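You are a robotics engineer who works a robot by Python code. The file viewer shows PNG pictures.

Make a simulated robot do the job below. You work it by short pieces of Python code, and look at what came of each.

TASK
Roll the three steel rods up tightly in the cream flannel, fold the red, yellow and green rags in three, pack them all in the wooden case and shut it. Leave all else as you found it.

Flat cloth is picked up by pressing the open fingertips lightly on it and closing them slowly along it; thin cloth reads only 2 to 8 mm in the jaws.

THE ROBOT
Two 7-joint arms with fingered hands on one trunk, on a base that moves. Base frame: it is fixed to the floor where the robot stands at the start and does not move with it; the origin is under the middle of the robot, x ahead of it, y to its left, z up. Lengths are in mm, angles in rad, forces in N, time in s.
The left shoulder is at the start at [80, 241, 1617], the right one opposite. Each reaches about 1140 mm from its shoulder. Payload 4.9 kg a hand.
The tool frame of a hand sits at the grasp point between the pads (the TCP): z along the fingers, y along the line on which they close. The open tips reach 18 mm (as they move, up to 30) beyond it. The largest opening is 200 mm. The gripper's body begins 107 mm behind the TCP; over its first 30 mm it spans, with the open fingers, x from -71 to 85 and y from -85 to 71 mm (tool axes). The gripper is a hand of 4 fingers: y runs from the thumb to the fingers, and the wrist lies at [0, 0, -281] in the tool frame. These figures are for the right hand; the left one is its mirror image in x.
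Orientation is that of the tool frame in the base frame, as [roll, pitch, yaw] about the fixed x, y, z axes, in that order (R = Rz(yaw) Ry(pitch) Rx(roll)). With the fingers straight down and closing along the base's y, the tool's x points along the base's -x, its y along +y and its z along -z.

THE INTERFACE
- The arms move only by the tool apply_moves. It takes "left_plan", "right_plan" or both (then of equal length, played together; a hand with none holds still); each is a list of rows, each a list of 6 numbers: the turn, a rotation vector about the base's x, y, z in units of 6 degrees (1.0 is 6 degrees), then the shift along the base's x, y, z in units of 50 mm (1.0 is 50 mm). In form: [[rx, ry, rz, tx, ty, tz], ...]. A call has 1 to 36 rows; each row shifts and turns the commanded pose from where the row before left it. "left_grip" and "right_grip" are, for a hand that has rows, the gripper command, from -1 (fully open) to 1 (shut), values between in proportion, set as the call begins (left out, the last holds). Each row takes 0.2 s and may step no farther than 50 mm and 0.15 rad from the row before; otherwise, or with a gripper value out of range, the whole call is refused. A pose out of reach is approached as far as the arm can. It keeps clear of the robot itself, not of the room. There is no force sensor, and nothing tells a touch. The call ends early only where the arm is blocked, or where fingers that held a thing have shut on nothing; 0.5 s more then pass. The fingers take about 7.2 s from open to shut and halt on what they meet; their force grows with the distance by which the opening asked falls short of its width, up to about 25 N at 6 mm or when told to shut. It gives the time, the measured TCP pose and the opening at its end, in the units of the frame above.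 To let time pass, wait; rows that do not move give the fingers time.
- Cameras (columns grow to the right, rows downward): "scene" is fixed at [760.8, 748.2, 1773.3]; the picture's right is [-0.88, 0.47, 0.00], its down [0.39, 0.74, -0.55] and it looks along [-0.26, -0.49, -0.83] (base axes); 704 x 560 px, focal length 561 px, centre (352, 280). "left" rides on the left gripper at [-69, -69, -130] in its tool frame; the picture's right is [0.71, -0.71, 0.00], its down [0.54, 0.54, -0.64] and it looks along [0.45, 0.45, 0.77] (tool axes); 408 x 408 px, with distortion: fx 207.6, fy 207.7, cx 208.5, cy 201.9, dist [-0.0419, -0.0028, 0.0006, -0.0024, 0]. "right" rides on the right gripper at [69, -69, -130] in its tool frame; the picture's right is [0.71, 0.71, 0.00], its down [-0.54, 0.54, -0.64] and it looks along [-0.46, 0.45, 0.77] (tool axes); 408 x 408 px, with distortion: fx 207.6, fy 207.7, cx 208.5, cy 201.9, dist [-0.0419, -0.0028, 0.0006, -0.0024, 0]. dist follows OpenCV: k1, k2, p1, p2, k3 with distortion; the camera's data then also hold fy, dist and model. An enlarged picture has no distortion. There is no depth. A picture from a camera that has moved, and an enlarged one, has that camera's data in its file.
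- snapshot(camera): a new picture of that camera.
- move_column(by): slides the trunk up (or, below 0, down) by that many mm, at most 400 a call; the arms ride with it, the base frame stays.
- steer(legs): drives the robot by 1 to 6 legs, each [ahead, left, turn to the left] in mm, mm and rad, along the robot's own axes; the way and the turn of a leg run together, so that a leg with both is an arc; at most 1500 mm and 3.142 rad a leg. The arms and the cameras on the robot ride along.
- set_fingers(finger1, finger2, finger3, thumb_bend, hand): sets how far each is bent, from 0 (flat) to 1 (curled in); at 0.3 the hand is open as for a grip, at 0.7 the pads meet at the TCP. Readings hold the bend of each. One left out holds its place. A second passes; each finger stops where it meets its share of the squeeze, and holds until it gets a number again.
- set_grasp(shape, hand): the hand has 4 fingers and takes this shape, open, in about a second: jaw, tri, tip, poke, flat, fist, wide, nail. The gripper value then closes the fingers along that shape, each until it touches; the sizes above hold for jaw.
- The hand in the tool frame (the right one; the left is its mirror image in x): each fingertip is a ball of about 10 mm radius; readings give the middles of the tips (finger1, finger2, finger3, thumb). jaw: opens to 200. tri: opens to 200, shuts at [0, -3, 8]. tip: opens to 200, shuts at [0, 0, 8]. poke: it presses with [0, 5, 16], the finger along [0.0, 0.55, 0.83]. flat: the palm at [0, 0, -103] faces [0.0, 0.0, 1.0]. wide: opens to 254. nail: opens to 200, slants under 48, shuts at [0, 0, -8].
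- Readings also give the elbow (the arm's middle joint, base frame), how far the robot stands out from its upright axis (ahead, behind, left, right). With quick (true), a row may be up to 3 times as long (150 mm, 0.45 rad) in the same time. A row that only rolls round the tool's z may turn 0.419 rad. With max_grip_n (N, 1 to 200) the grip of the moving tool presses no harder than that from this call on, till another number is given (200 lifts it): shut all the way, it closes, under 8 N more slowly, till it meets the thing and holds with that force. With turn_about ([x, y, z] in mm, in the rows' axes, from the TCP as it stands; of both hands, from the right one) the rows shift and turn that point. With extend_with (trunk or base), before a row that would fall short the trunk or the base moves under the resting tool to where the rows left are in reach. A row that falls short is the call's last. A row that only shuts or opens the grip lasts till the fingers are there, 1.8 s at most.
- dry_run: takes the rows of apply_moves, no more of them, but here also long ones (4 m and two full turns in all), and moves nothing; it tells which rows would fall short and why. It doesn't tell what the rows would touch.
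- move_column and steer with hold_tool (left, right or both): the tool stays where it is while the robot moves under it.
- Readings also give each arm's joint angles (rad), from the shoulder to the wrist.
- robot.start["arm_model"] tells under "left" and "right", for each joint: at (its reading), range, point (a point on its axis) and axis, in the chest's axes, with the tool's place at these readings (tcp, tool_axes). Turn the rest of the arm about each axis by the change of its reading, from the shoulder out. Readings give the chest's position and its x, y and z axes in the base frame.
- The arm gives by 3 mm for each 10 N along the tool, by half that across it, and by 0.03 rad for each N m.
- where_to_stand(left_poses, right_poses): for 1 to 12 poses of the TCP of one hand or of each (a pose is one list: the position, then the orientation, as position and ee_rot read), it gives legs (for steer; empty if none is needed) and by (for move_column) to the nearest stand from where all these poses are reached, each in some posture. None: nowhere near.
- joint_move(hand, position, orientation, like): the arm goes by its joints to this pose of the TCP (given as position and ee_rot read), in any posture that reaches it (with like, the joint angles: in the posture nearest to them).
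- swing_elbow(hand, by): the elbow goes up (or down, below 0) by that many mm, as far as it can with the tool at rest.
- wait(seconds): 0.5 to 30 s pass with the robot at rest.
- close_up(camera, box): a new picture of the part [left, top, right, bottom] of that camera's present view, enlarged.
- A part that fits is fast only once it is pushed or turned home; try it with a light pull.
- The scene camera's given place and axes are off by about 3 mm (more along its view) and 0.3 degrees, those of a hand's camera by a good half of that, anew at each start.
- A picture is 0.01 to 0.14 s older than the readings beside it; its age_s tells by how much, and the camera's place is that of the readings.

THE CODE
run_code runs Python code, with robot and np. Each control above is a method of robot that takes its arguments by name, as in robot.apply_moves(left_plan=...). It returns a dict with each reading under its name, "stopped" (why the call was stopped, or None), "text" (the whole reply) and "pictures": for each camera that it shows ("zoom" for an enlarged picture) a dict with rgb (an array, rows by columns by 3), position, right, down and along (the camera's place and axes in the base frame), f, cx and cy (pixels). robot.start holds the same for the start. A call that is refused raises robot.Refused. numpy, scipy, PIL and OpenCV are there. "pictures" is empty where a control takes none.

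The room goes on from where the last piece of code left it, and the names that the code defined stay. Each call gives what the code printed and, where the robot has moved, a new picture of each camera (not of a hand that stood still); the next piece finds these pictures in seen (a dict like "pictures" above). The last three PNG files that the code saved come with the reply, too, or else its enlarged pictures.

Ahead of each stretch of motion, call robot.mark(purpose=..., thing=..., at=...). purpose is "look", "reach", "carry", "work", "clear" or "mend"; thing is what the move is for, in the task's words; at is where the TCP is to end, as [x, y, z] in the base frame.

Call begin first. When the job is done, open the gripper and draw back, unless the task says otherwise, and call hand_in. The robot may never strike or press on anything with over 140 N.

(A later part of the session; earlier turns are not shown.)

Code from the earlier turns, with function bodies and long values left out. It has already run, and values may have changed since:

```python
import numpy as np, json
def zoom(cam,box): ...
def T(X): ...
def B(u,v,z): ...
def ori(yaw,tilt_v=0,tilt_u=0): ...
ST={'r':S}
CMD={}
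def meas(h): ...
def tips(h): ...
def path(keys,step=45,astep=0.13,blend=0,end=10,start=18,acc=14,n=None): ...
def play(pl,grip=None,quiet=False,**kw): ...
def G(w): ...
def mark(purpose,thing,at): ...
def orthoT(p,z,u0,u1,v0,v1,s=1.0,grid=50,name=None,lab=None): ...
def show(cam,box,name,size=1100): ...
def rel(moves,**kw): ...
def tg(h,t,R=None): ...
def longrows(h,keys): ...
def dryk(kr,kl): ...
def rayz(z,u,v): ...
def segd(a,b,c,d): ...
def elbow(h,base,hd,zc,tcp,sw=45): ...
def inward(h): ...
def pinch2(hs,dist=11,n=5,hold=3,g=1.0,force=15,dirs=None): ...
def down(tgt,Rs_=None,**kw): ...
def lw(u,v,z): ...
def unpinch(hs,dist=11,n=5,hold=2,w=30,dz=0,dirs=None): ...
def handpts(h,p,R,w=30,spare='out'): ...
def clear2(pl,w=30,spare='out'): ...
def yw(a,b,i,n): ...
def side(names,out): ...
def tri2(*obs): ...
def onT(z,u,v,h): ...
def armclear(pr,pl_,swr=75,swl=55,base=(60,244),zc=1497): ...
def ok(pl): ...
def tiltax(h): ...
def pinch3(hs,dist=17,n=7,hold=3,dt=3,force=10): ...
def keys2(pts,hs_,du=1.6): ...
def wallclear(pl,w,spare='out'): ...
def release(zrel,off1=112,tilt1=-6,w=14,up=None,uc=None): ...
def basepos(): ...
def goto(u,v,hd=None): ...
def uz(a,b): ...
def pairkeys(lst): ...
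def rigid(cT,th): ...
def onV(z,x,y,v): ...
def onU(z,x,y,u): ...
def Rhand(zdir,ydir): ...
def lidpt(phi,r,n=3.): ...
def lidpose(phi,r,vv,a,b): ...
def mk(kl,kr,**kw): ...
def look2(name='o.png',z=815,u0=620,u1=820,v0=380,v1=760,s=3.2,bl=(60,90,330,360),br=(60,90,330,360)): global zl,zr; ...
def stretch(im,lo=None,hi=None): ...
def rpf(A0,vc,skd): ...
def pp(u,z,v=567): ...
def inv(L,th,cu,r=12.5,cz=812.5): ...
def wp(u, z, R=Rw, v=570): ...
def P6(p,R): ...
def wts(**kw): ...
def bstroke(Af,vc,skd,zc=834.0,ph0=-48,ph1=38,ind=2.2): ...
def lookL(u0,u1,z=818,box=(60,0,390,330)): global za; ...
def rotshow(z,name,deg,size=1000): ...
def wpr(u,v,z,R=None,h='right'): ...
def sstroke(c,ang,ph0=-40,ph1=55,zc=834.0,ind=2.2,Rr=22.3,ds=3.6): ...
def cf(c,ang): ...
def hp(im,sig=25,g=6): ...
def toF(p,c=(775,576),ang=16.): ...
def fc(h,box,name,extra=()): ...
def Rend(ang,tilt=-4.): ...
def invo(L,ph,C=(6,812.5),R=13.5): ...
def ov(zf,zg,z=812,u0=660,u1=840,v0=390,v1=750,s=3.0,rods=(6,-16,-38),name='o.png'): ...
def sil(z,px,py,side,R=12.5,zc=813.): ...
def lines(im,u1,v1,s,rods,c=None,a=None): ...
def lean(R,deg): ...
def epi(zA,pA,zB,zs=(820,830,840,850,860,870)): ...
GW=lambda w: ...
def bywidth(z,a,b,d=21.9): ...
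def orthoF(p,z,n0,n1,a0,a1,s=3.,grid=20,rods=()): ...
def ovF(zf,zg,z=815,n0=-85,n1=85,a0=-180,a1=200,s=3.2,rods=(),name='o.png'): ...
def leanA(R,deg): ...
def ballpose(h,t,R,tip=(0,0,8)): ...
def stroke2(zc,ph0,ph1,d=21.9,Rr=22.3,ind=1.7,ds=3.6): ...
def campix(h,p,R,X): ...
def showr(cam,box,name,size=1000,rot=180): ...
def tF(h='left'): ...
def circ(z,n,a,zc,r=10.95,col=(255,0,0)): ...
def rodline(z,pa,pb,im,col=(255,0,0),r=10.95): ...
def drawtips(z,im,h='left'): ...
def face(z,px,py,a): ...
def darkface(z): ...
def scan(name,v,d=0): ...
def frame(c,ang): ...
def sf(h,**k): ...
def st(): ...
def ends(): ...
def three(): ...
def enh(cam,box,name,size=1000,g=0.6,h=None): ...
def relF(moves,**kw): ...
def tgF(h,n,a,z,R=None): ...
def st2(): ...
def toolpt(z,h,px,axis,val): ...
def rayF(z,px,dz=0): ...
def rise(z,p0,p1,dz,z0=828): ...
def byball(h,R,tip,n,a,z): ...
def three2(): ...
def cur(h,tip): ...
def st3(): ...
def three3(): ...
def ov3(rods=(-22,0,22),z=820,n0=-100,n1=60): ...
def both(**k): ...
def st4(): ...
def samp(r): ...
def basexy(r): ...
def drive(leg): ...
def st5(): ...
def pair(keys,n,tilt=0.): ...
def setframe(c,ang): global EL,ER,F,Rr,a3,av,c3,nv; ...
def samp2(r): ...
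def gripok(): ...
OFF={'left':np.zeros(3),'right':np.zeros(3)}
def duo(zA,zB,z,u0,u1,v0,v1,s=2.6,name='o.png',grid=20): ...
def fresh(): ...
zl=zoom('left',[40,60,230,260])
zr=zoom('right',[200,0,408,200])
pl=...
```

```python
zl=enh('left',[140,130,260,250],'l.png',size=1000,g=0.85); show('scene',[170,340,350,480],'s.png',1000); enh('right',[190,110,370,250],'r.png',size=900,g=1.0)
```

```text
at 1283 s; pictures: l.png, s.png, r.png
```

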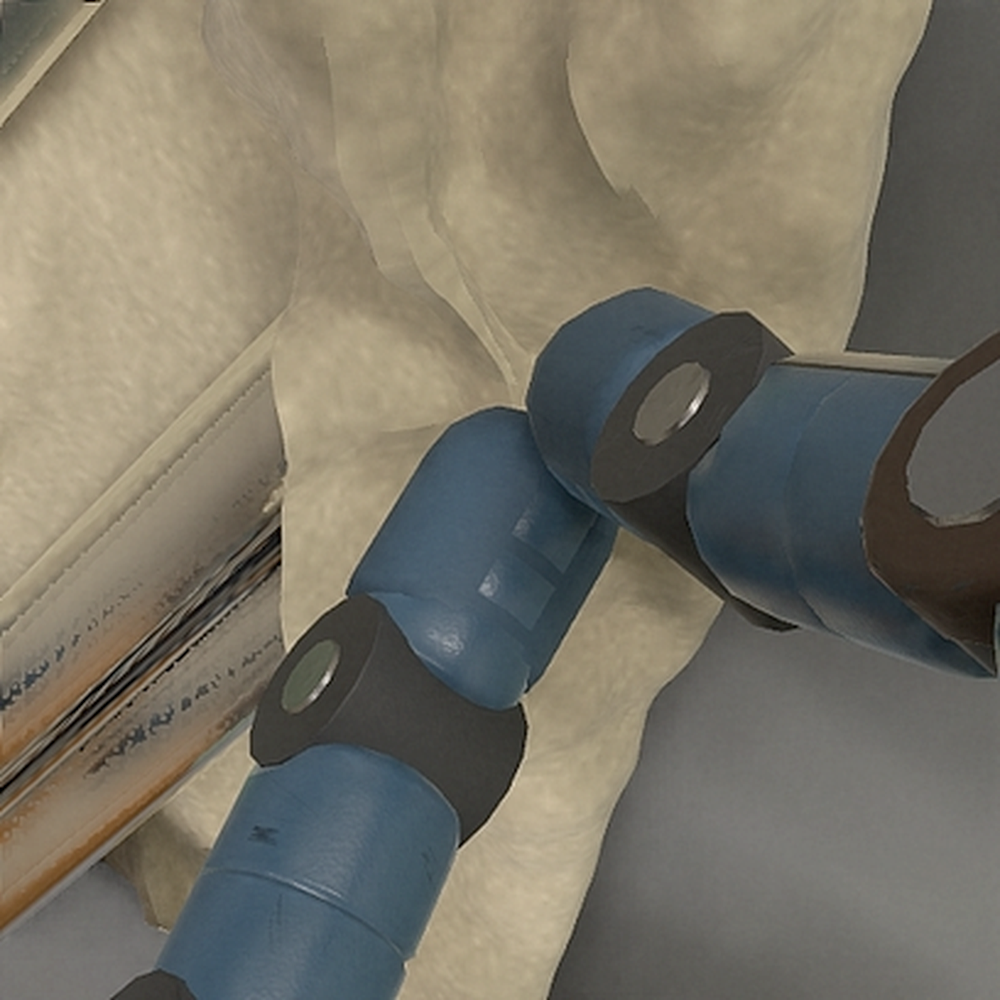

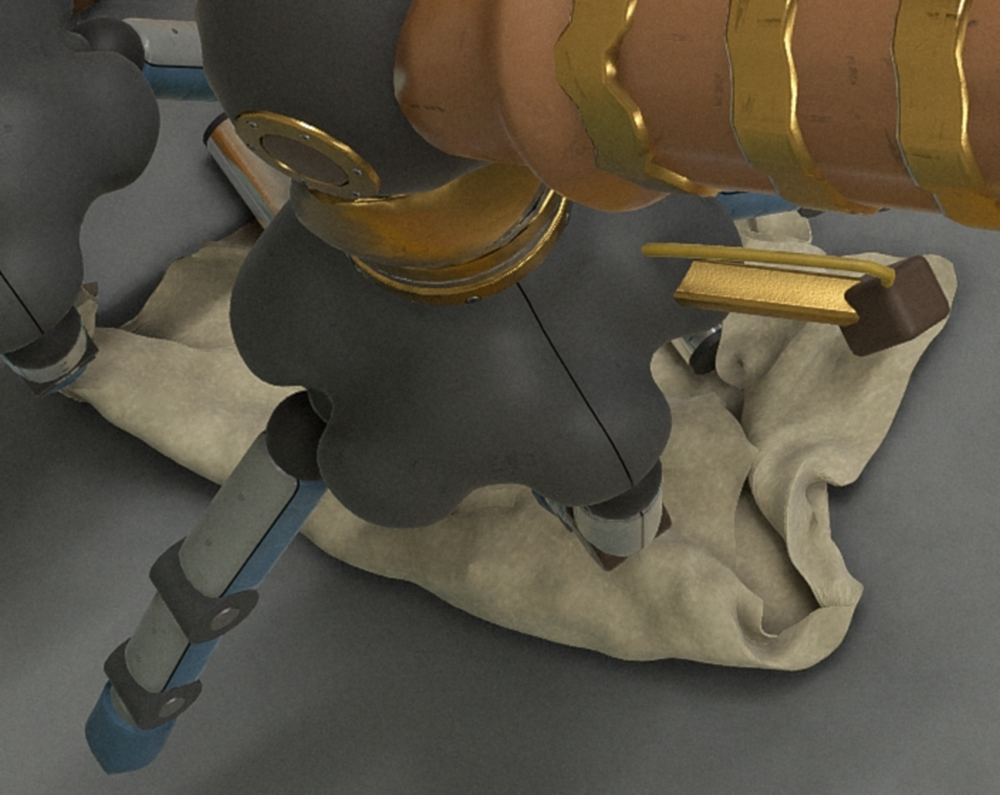

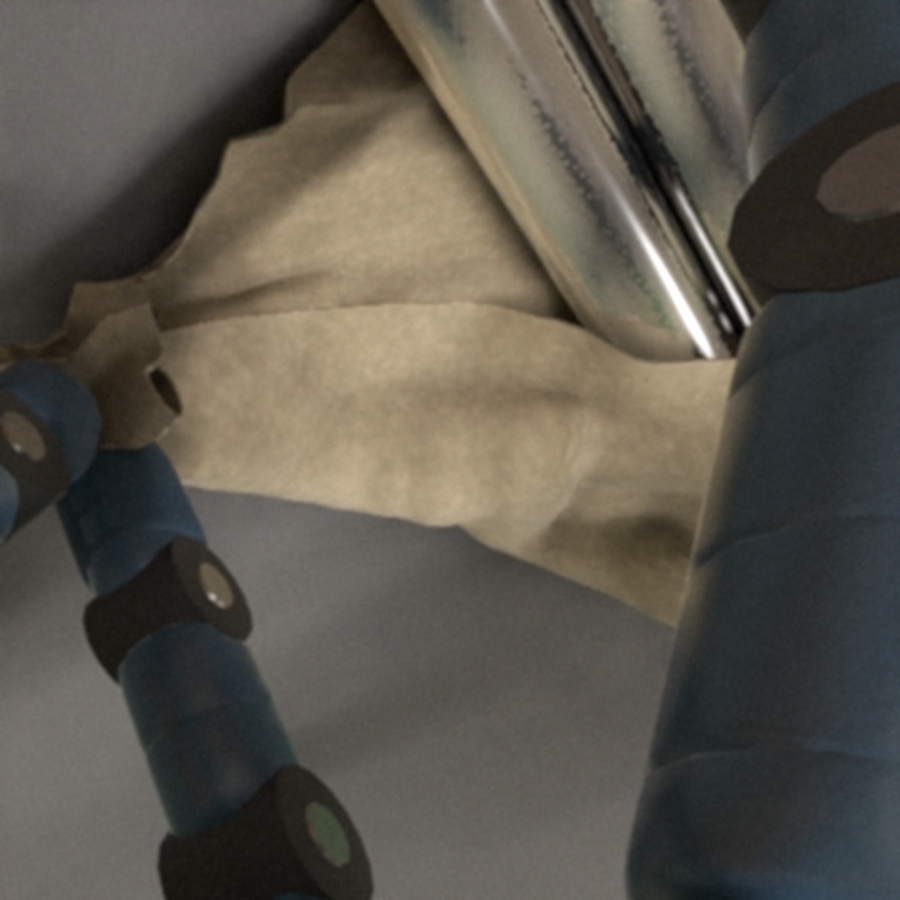

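```python
mark('clear','cream flannel',B(915,130,835))
play(path({'right':[tg('right',(912,132,832))],'left':[tg('left',(765,320,905))]},n=4),grip={'left':G(40)},quiet=True)
pl=path({'right':[tg('right',(912,132,834)),tg('right',(912,132,836))],'left':[tg('left',(745,380,930)),tg('left',(725,440,950))]},n=5)
play(pl,grip={'right':G(40)},quiet=True)
mark('reach','steel rod',B(727,148,822))
pl=path({'right':[tg('right',(905,135,900)),tg('right',(727,150,945),ori(-90))]},blend=20)
print(ok(pl),clear2(pl,45)); play(pl)
ST['r']=robot.set_grasp(shape='tri',hand='right'); print(ST['r']['right_fingertips'],ST['r']['right_bend'])
```

```text
True [225, 219, 215, 208, 190, 172, 155, 139, 124, 110, 98, 88, 79, 72, 68, 66, 65]
right t=1290.7 T [721.7 149.1 950.9] err [-5.3 -1.2  5.4] rot err 0.3 w 38.9 tip bend [0.0, 0.62, 0.0, 0.62] q [0.494, 1.285, -1.874, 1.62, 1.248, -1.293, 1.22]
[[111.3, -0.7, 7.5], [0.2, 107.3, 9.2], [-110.7, -0.6, 7.6], [0.6, -107.9, 9.0]] [0.3, 0.31, 0.3, 0.32]
at 1292 s; pictures: scene, right, left
```

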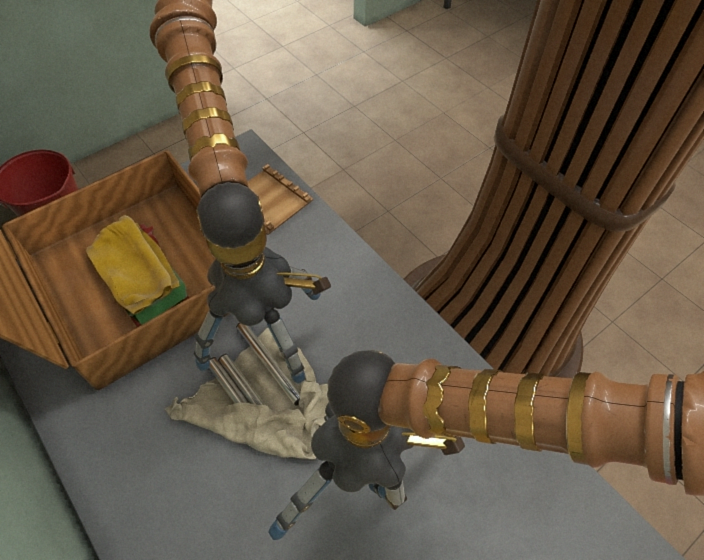

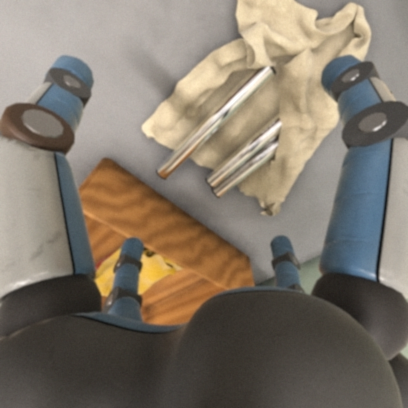

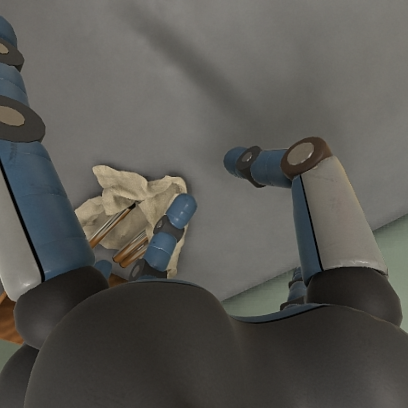

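```python
zr=zoom('right',[120,0,400,240]); orthoT(zr,812.5,640,860,20,320,s=3.6,grid=20,name='o.png')
ST['r']=robot.set_fingers(hand='right',finger1=0.05,finger3=0.22,finger2=0.61,thumb_bend=0.61)
print(ST['r']['right_fingertips'],ST['r']['right_bend'],T(meas('right')[0]),T(meas('right')[0]-CMD['right'][0]))
```

```text
[[131.6, 0.1, -4.9], [0.4, 78.2, 14.9], [-122.4, 0.6, 2.3], [0.2, -62.1, 17.4]] [0.15, 0.42, 0.22, 0.58] [721.7 149.3 951. ] [-5.2 -1.   5.5]
at 1293 s; pictures: scene, right, o.png
```

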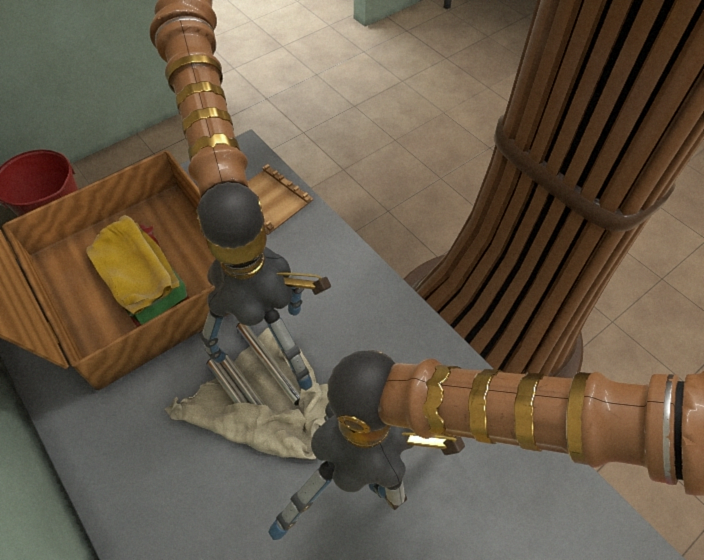

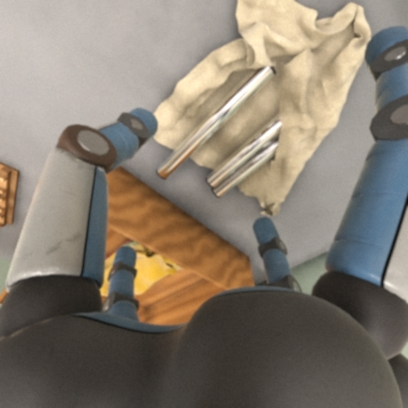

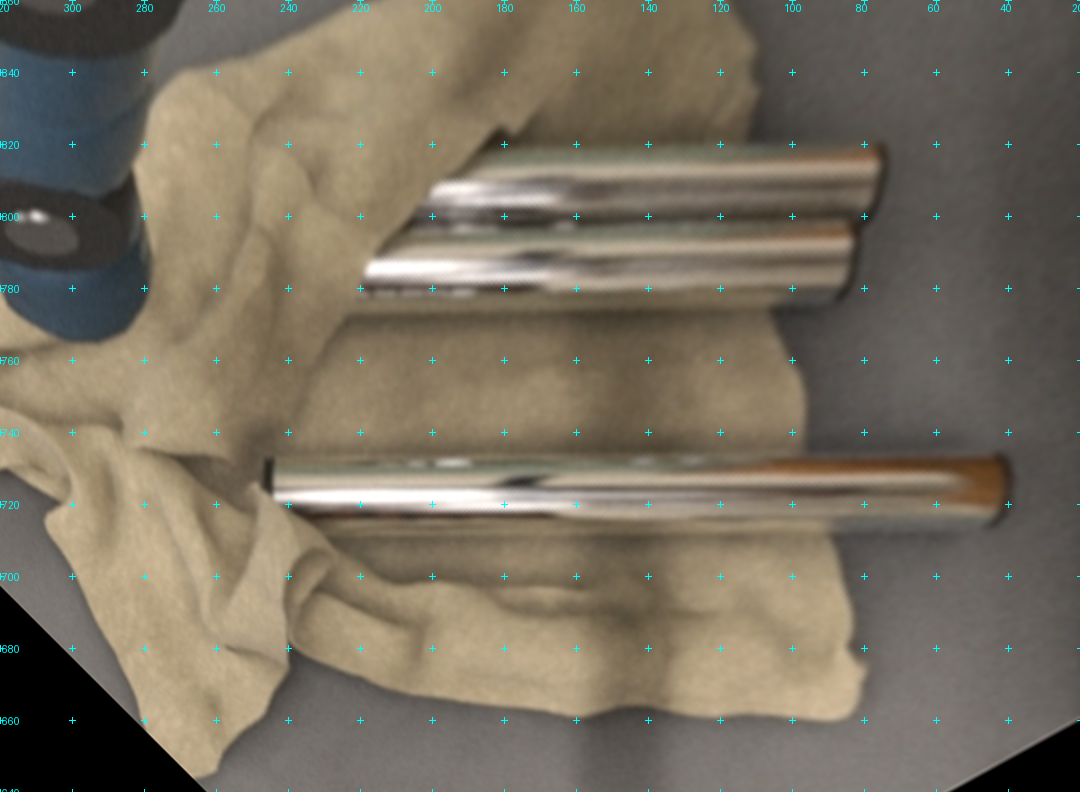

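```python
ST['r']=robot.set_fingers(hand='right',finger2=0.63,thumb_bend=0.63)
fresh()
pl=path({'right':[tg('right',(723,147,822))]},end=6); play(pl); print(tips('right').round(1))
ST['r']=robot.set_fingers(hand='right',finger2=0.70,thumb_bend=0.70); print(tips('right').round(1),ST['r']['right_bend'],ST['r']['right_grip_width'])
mark('carry','steel rod',B(520,40,822))
play(rel({'right':[(0,0,22)]},n=4)); print(tips('right').round(1))
enh('right',[60,40,360,340],'r.png',size=900,g=1.0)
```

```text
right t=1295.9 T [722.9 146.3 821.1] err [-5.3 -1.8  4.6] rot err 0.3 w 127.9 fingers bend [0.09, 0.63, 0.22, 0.63] q [0.428, 1.131, -1.963, 1.379, 1.162, -1.134, 1.136]
[[723.1 285.2 830.9]
 [750.7 146.1 813.2]
 [723.5  23.9 819.2]
 [696.3 146.1 812.4]]
[[722.7 285.4 833.1]
 [746.2 145.9 812.3]
 [723.2  24.2 821.4]
 [709.6 146.7 813.4]] [0.09, 0.63, 0.22, 0.7] 126.1
right t=1298.6 T [722.6 146.9 843.7] err [-5.6 -1.2  5.2] rot err 0.4 w 125.7 fingers bend [0.09, 0.65, 0.22, 0.7] q [0.445, 1.155, -1.948, 1.431, 1.166, -1.168, 1.154]
[[722.8 285.7 853.5]
 [742.1 146.  832.3]
 [723.2  24.5 841.8]
 [713.1 147.1 836.5]]
at 1299 s; pictures: scene, right, r.png
```

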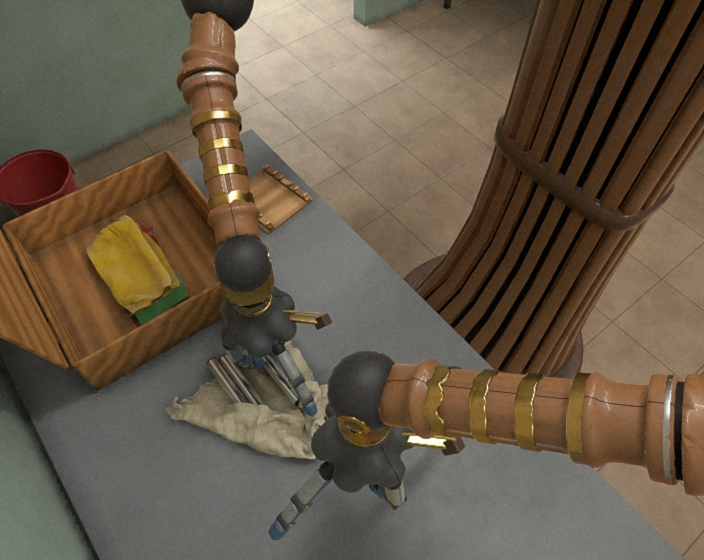

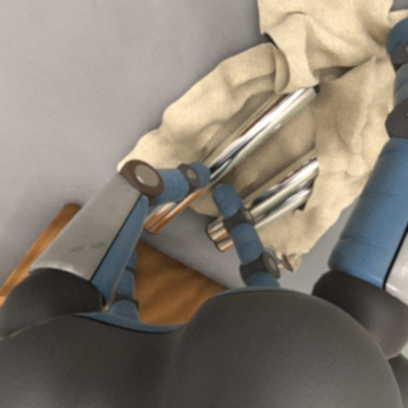

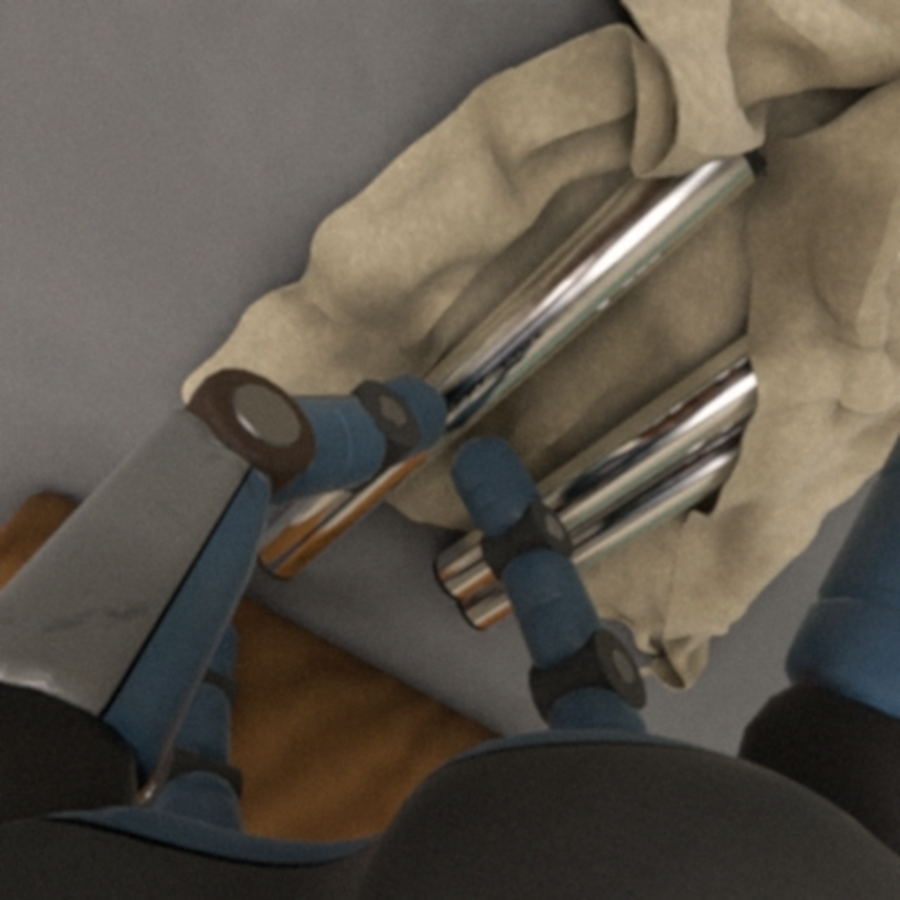

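```python
mark('mend','steel rod',B(723,182,823))
ST['r']=robot.set_fingers(hand='right',finger2=0.62,thumb_bend=0.62)
zr=zoom('right',[60,40,360,340]); 
play(path({'right':[tg('right',(724,152,830)),tg('right',(724,156,823)),tg('right',(724,183,823))]},step=12,start=8,end=6,acc=4)); print(tips('right').round(1))
zr=zoom('right',[60,0,400,340]); orthoT(zr,812.5,660,840,20,320,s=3.6,grid=20,name='o.png')
```

```text
right t=1301.5 T [724.3 182.8 821.8] err [-4.9 -1.3  4.3] rot err 0.2 w 128.5 fingers bend [0.09, 0.62, 0.21, 0.62] q [0.351, 1.119, -1.929, 1.332, 1.171, -1.148, 1.154]
[[724.5 321.7 831.6]
 [754.3 182.5 813.6]
 [724.5  60.3 821.1]
 [693.9 182.6 814.3]]
at 1301 s; pictures: scene, right, o.png
```

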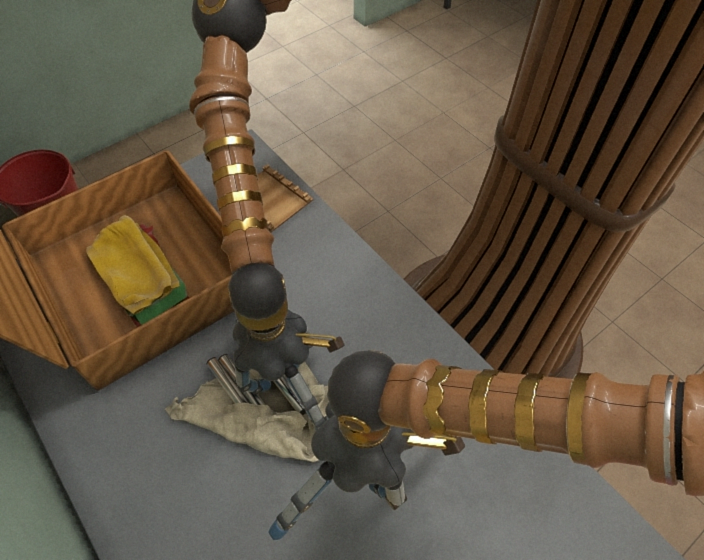

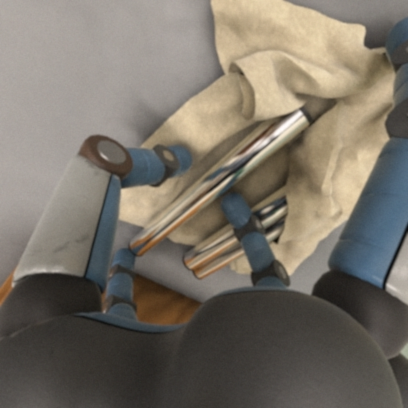

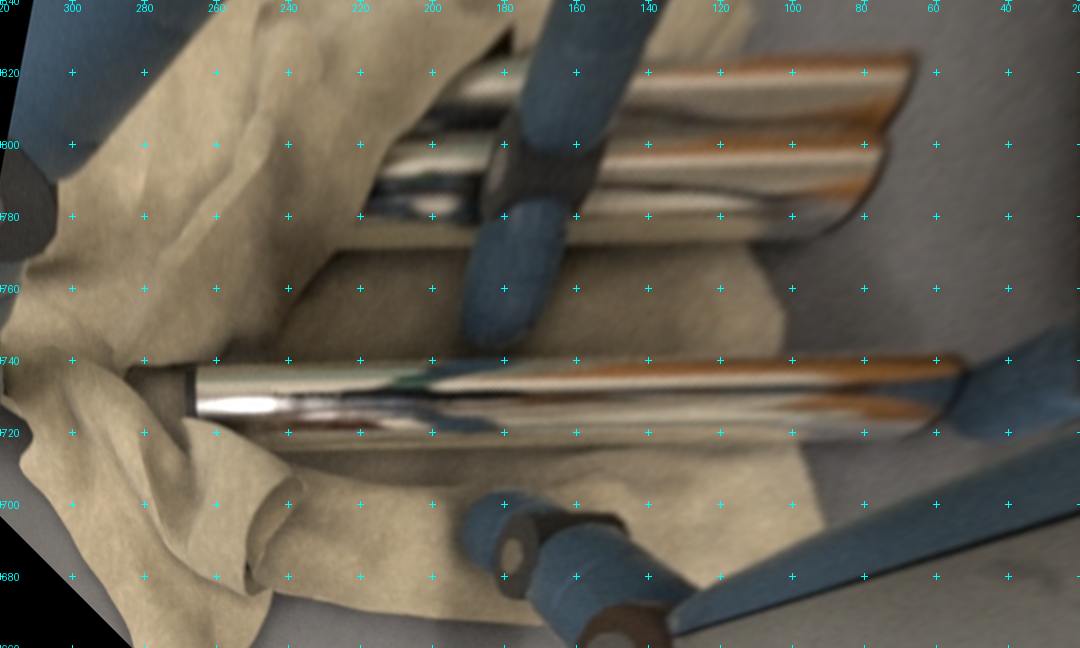

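```python
mark('reach','steel rod',B(728.5,171,820))
play(path({'right':[tg('right',(726,186,840)),tg('right',(728.5,176,868))]},n=3),quiet=True)
ST['r']=robot.set_grasp(shape='tip',hand='right')
play(path({'right':[tg('right',(728.5,171,855))]},n=24,start=1,acc=0,end=1),grip={'right':G(36)},quiet=True)
fresh(); play(path({'right':[tg('right',(728.5,171,820.5))]},n=5,end=4)); print(tips('right').round(1))
pinch2(['right'],dist=0,n=1,hold=3,force=200); print(tips('right').round(1))
mark('carry','steel rod',B(520,40,822))
play(rel({'right':[(0,0,22)]},n=4)); print(tips('right').round(1))
enh('right',[60,40,360,340],'r.png',size=900,g=1.0)
```

```text
right t=1312.7 T [728.7 171.3 820.2] err [-5.8 -1.   5.8] rot err 0.2 w 36.8 tip bend [0.0, 0.63, 0.0, 0.63] q [0.367, 1.122, -1.937, 1.326, 1.176, -1.14, 1.134]
[[728.4 316.7 832.3]
 [756.5 171.4 811.6]
 [728.1  25.8 833.2]
 [701.1 170.8 811.6]]
right t=1315.0 T [728.3 171.2 820.3] err [-6.2 -1.2  5.9] rot err 0.3 w 13.8 tip bend [0.2, 0.66, 0.24, 0.67] q [0.368, 1.122, -1.937, 1.33, 1.173, -1.14, 1.138]
[[728.2 296.  817.4]
 [746.9 170.9 810.8]
 [728.7  53.3 815.8]
 [713.8 170.3 812.6]]
right t=1316.3 T [728.4 171.4 842.2] err [-6.1 -0.9  5.8] rot err 0.2 w 13.8 tip bend [0.26, 0.66, 0.26, 0.67] q [0.387, 1.145, -1.922, 1.379, 1.178, -1.173, 1.152]
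[[727.7 287.9 835.5]
 [746.  172.5 833. ]
 [728.3  56.  835.6]
 [713.9 170.6 834.5]]
at 1316 s; pictures: scene, right, r.png
```

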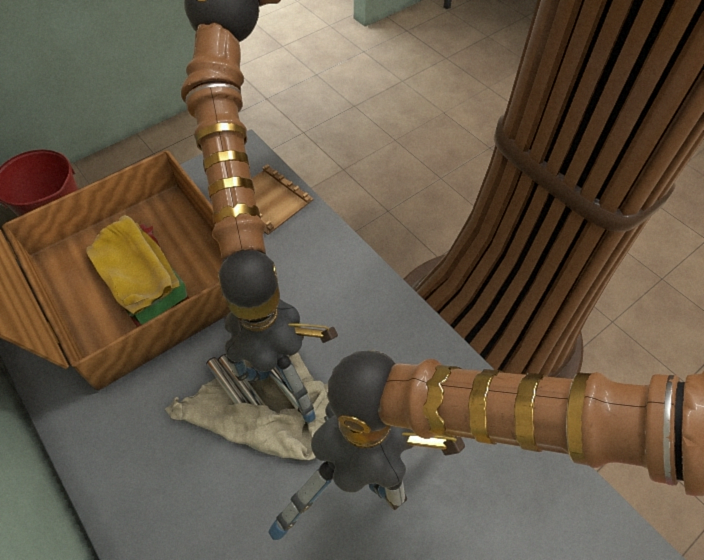

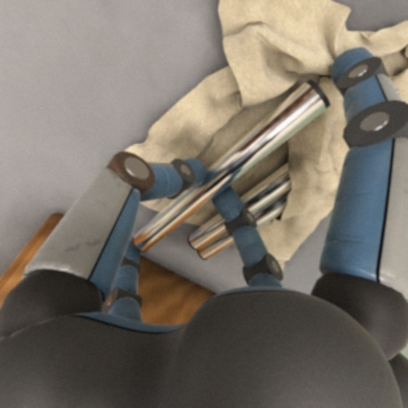

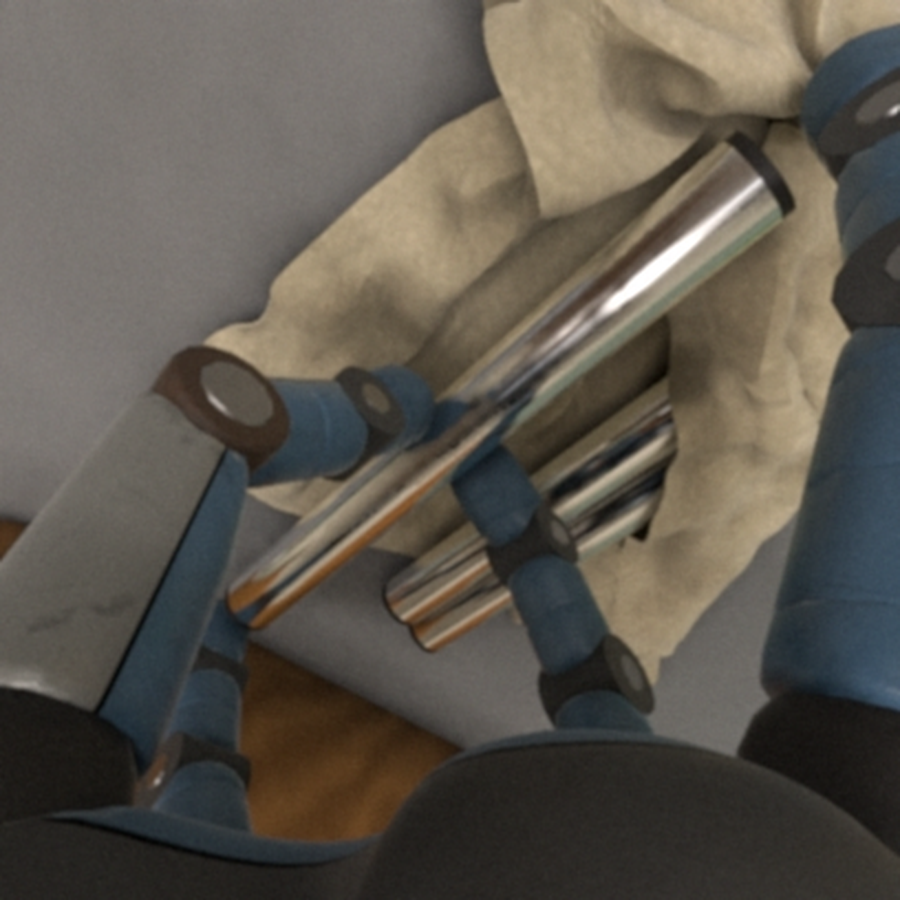

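```python
def park(v,u=510):
    mark('carry','steel rod',B(u,v,821))
    p=T(meas('right')[0])
    pl=path({'right':[tg('right',(p[0]-10,p[1]+5,875)),tg('right',(600,165,885),ori(-45)),tg('right',(u+10,v+10,868),ori(0)),tg('right',(u,v,821.5),ori(0))]},blend=14,step=35,end=5,acc=10)
    Q=np.array([T(x) for q in pl['right'] for x in handpts('right',q[0]+OFF['right'],q[1],14,'in')[0]]); s=(Q[:,2]<925)&(Q[:,0]>625)
    print('min v near case %.0f'%Q[s][:,1].min(),ok(pl)); play(pl); print(tips('right').round(1))
    mark('clear','steel rod',B(u,v,870))
    play(rel({'right':[(0,0,0)]},n=5),grip={'right':G(34)},quiet=True)
park(38)
enh('right',[60,40,360,340],'r0.png',size=700,g=1.0)
play(rel({'right':[(0,0,45)]},n=3))
zr=enh('right',[0,0,408,340],'r.png',size=900,g=1.0)
```

```text
min v near case 38 True
right t=1320.1 T [509.4  37.4 821.3] err [-6.7 -1.9  5.9] rot err 0.2 w 13.8 tip bend [0.26, 0.66, 0.26, 0.67] q [0.731, 1.288, -2.393, 1.99, 0.874, -1.012, 0.026]
[[392.8  37.1 815.2]
 [508.3  54.9 812.1]
 [624.7  36.8 814.2]
 [510.1  22.9 813.6]]
right t=1323.2 T [509.3  37.8 866.3] err [-6.7 -1.5  5.9] rot err 0.2 w 34.4 tip bend [0.0, 0.63, 0.0, 0.63] q [0.749, 1.351, -2.349, 2.084, 0.918, -1.058, 0.038]
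at 1323 s; pictures: scene, right, r0.png, r.png
```

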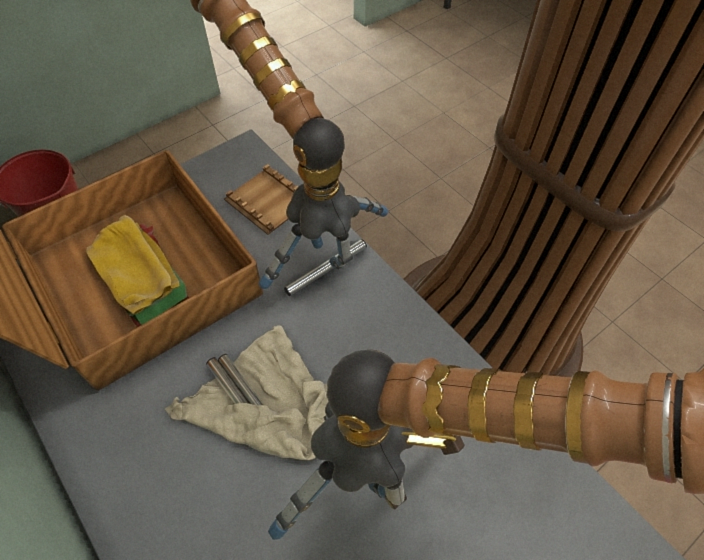

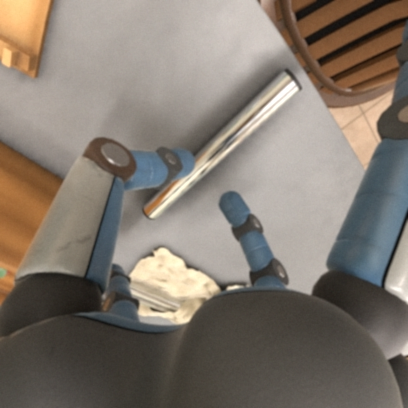

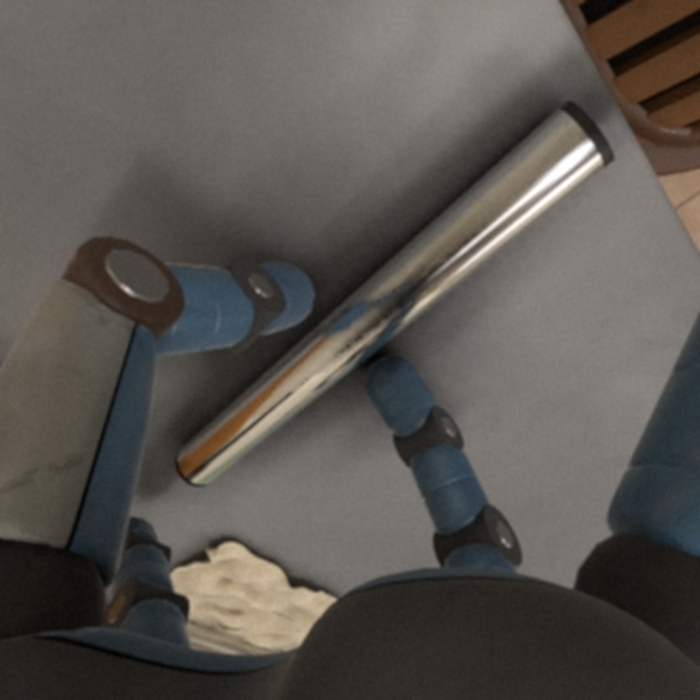

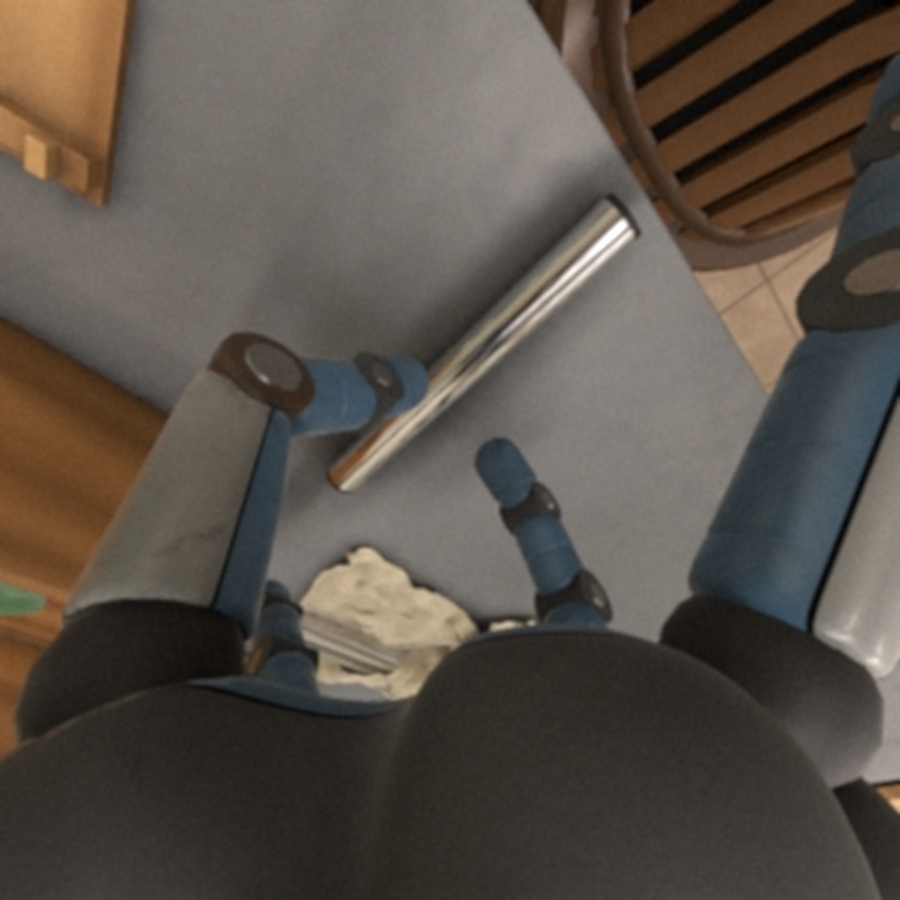

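```python
mark('reach','steel rod',B(760,186,821))
Rt=ori(-90,-7,0); print(T(Rt.apply([0,1,0])).round(3))
TH_=(0,-28,8)
pl=path({'right':[tg('right',(600,160,890),ori(-40)),ballpose('right',(797,180,858),Rt,TH_)]},blend=25); print(ok(pl),clear2(pl,36))
play(pl,grip={'right':G(36)}); fresh(); print(tips('right').round(1))
zr=zoom('right',[0,0,408,340]); orthoT(zr,812.5,700,880,20,320,s=3.6,grid=20,name='o.png')
```

```text
[ 1.  -0.   0.1]
True [309, 288, 259, 231, 204, 178, 159, 150, 145, 119, 95, 91, 104, 99, 97]
right t=1326.5 T [823.4 180.3 868.6] err [-6.5 -1.   5.3] rot err 0.1 w 36.0 tip bend [0.0, 0.63, 0.0, 0.63] q [0.316, 1.098, -1.728, 1.197, 1.056, -1.201, 1.021]
[[821.8 325.5 881.3]
 [852.9 180.6 864.1]
 [822.3  37.6 878. ]
 [796.6 180.2 856.8]]
at 1326 s; pictures: scene, right, o.png
```

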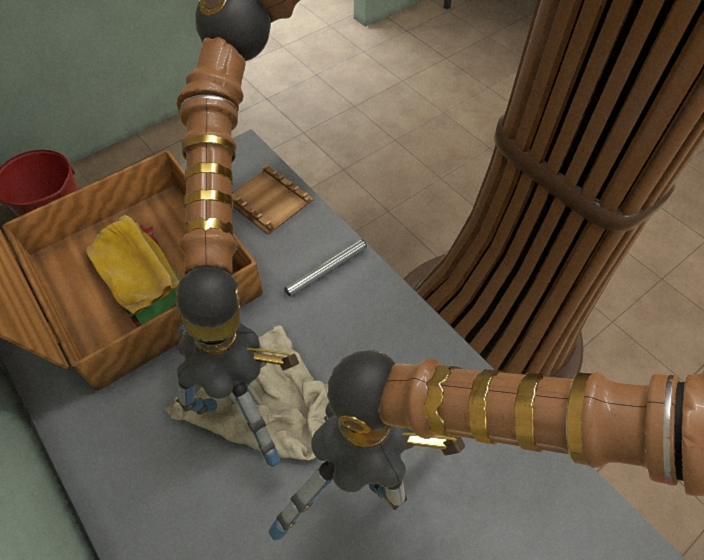

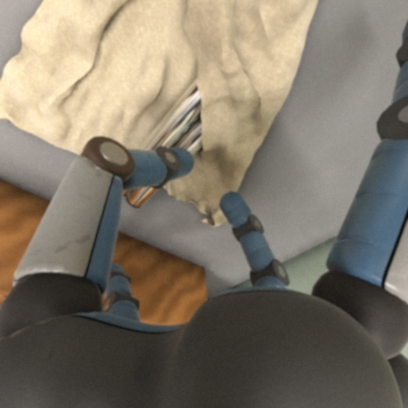

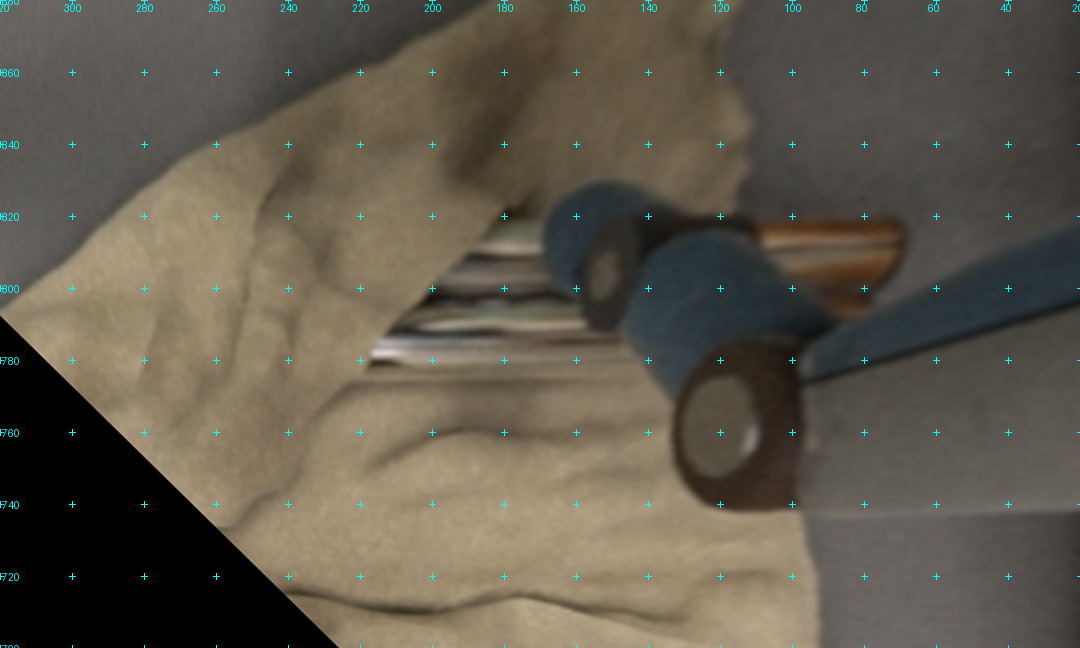

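```python
pts=[(796.0,180,831.5)]
for ph in (-24,-12,0,12,24,35):
    xr=785.5-21*np.radians(ph+31); pts.append((xr-21*np.sin(np.radians(ph)),180,812.5+19.3*np.cos(np.radians(ph))))
pts+=[(742,181,836)]
a=path({'right':[ballpose('right',pts[0],Rt,TH_)]},n=3)['right']
pl={'right':a+[ballpose('right',p,Rt,TH_) for p in pts[1:]]}
play(pl); print(tips('right').round(1))
zr=zoom('right',[0,0,408,340]); orthoT(zr,812.5,700,880,20,320,s=3.6,grid=20,name='o.png')
```

```text
right t=1328.8 T [768.9 180.8 848.4] err [-6.4 -1.2  6.4] rot err 0.2 w 34.9 tip bend [0.0, 0.63, 0.0, 0.63] q [0.389, 1.063, -1.801, 1.354, 0.977, -1.211, 1.141]
[[767.3 326.1 861.1]
 [798.3 181.1 843.9]
 [767.8  38.1 857.8]
 [742.8 180.8 835.7]]
at 1329 s; pictures: scene, right, o.png
```

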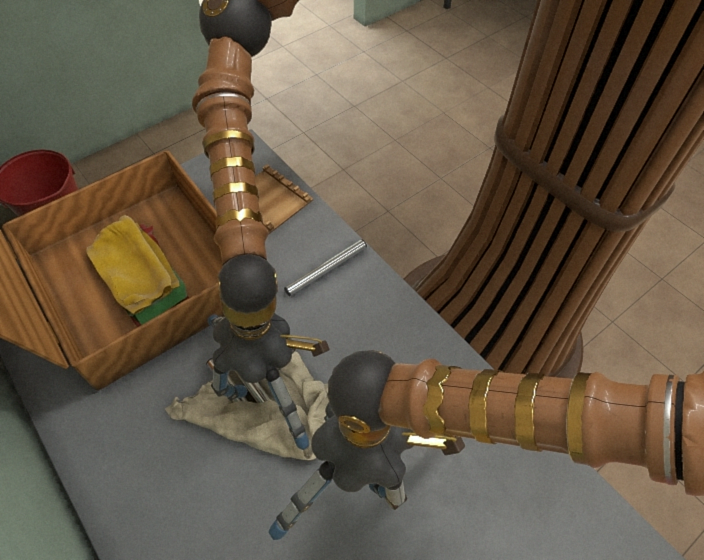

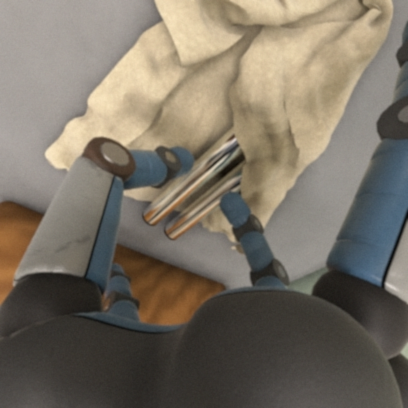

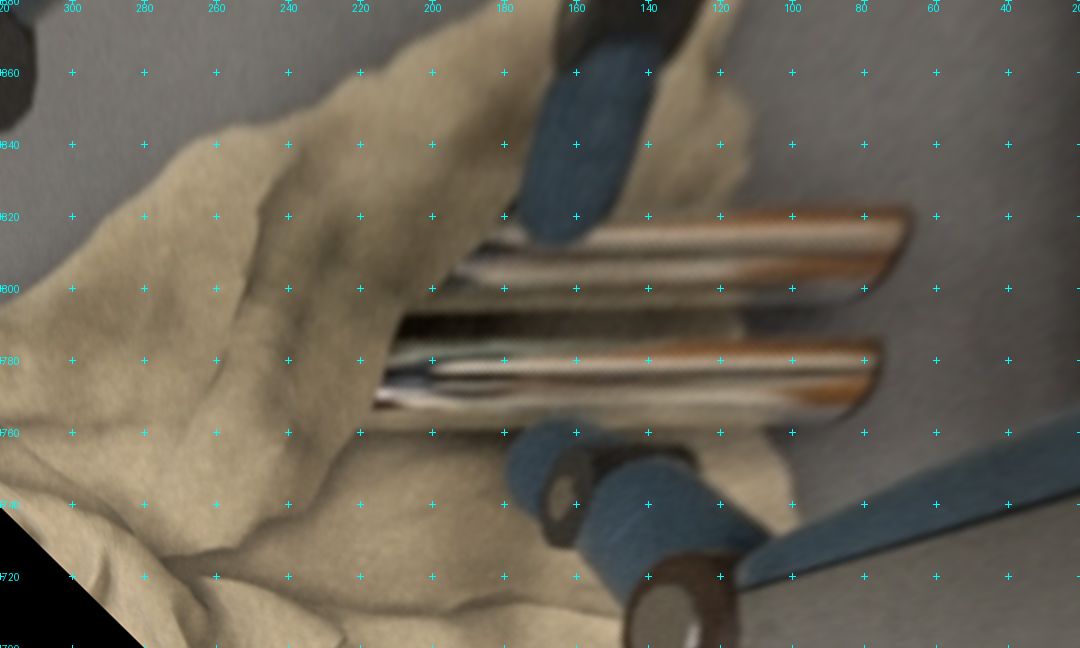

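```python
F2=(0,28,8)
pl=path({'right':[ballpose('right',(790,184,830),ori(-90,-3),F2),ballpose('right',(785,185,817),ori(-90),F2),ballpose('right',(781.5,186,812.3),ori(-90),F2)]},step=7,start=7,end=4,acc=2)
play(pl); print(tips('right').round(1))
pinch2(['right'],dist=0,n=1,hold=3,force=200); print(tips('right').round(1))
mark('carry','steel rod',B(510,93,822))
play(path({'right':[(CMD['right'][0]+B(-3,-6,16),CMD['right'][1]),(CMD['right'][0]+B(-25,-14,24),CMD['right'][1])]},n=5)); print(tips('right').round(1))
enh('right',[60,0,400,340],'r.png',size=900,g=1.0)
```

```text
right t=1330.3 T [753.4 186.  821.4] err [-6.5 -1.   6.4] rot err 0.3 w 35.2 tip bend [0.0, 0.63, 0.0, 0.63] q [0.33, 1.025, -1.761, 1.223, 1.086, -1.234, 1.033]
[[753.3 331.2 834.1]
 [780.8 185.5 813.3]
 [753.6  43.3 831. ]
 [726.  185.9 811.9]]
right t=1332.5 T [753.8 185.9 820.8] err [-6.2 -1.1  5.8] rot err 0.2 w 12.9 tip bend [0.23, 0.67, 0.22, 0.67] q [0.33, 1.025, -1.761, 1.222, 1.086, -1.234, 1.031]
[[753.8 306.5 817.4]
 [772.1 185.9 811.7]
 [753.3  65.3 815.8]
 [738.  185.8 812.6]]
right t=1333.9 T [728.9 171.7 844.9] err [-6.1 -1.3  5.9] rot err 0.4 w 12.9 tip bend [0.26, 0.67, 0.23, 0.67] q [0.421, 1.044, -1.799, 1.382, 1.063, -1.279, 1.103]
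[[728.4 287.3 838.3]
 [747.2 171.6 835.9]
 [729.   53.1 840.4]
 [713.1 171.6 836.6]]
at 1334 s; pictures: scene, right, r.png
```

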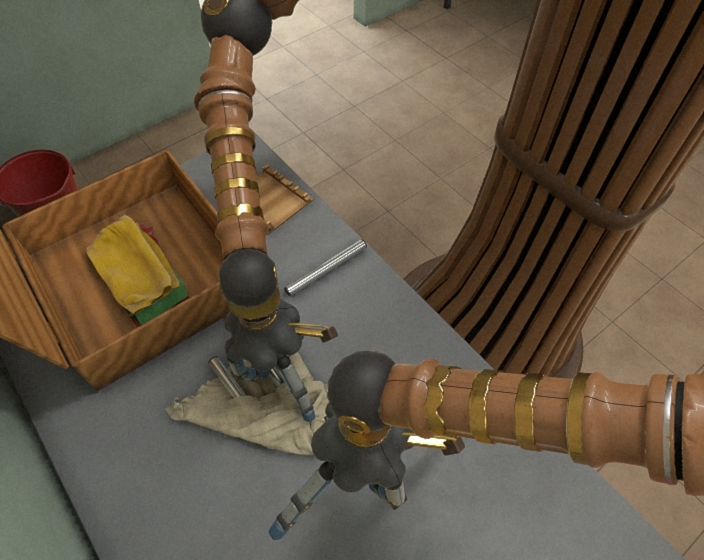

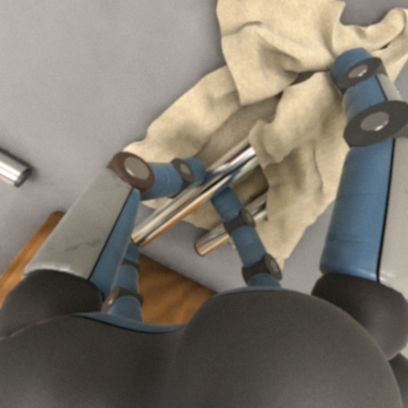

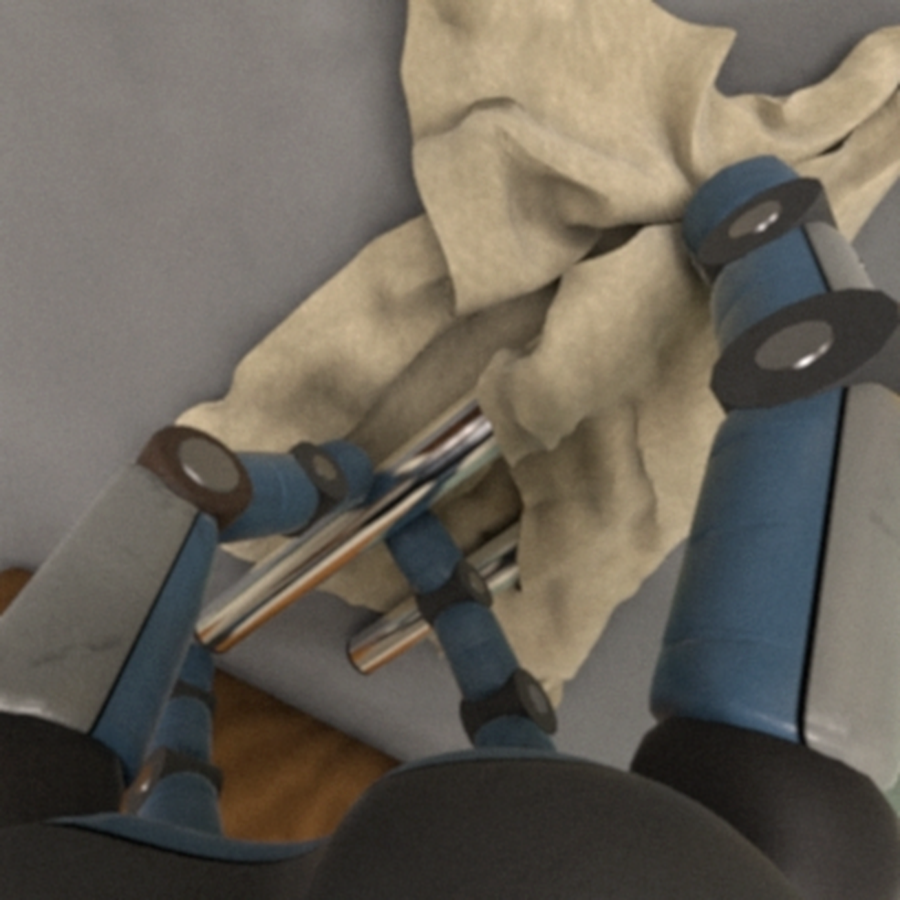

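```python
play(path({'right':[tg('right',(738,160,885)),tg('right',(738,150,935))]},blend=8,step=25)); print(tips('right').round(1))
enh('right',[60,0,400,340],'r.png',size=900,g=1.0)
```

```text
right t=1335.7 T [738.7 149.3 935.5] err [-5.8 -1.7  5.8] rot err 0.3 w 12.9 tip bend [0.26, 0.67, 0.23, 0.67] q [0.497, 1.154, -1.754, 1.543, 1.143, -1.391, 1.126]
[[738.2 264.8 928.9]
 [757.  149.2 926.5]
 [738.8  30.6 931. ]
 [722.9 149.1 927.2]]
at 1336 s; pictures: scene, right, r.png
```

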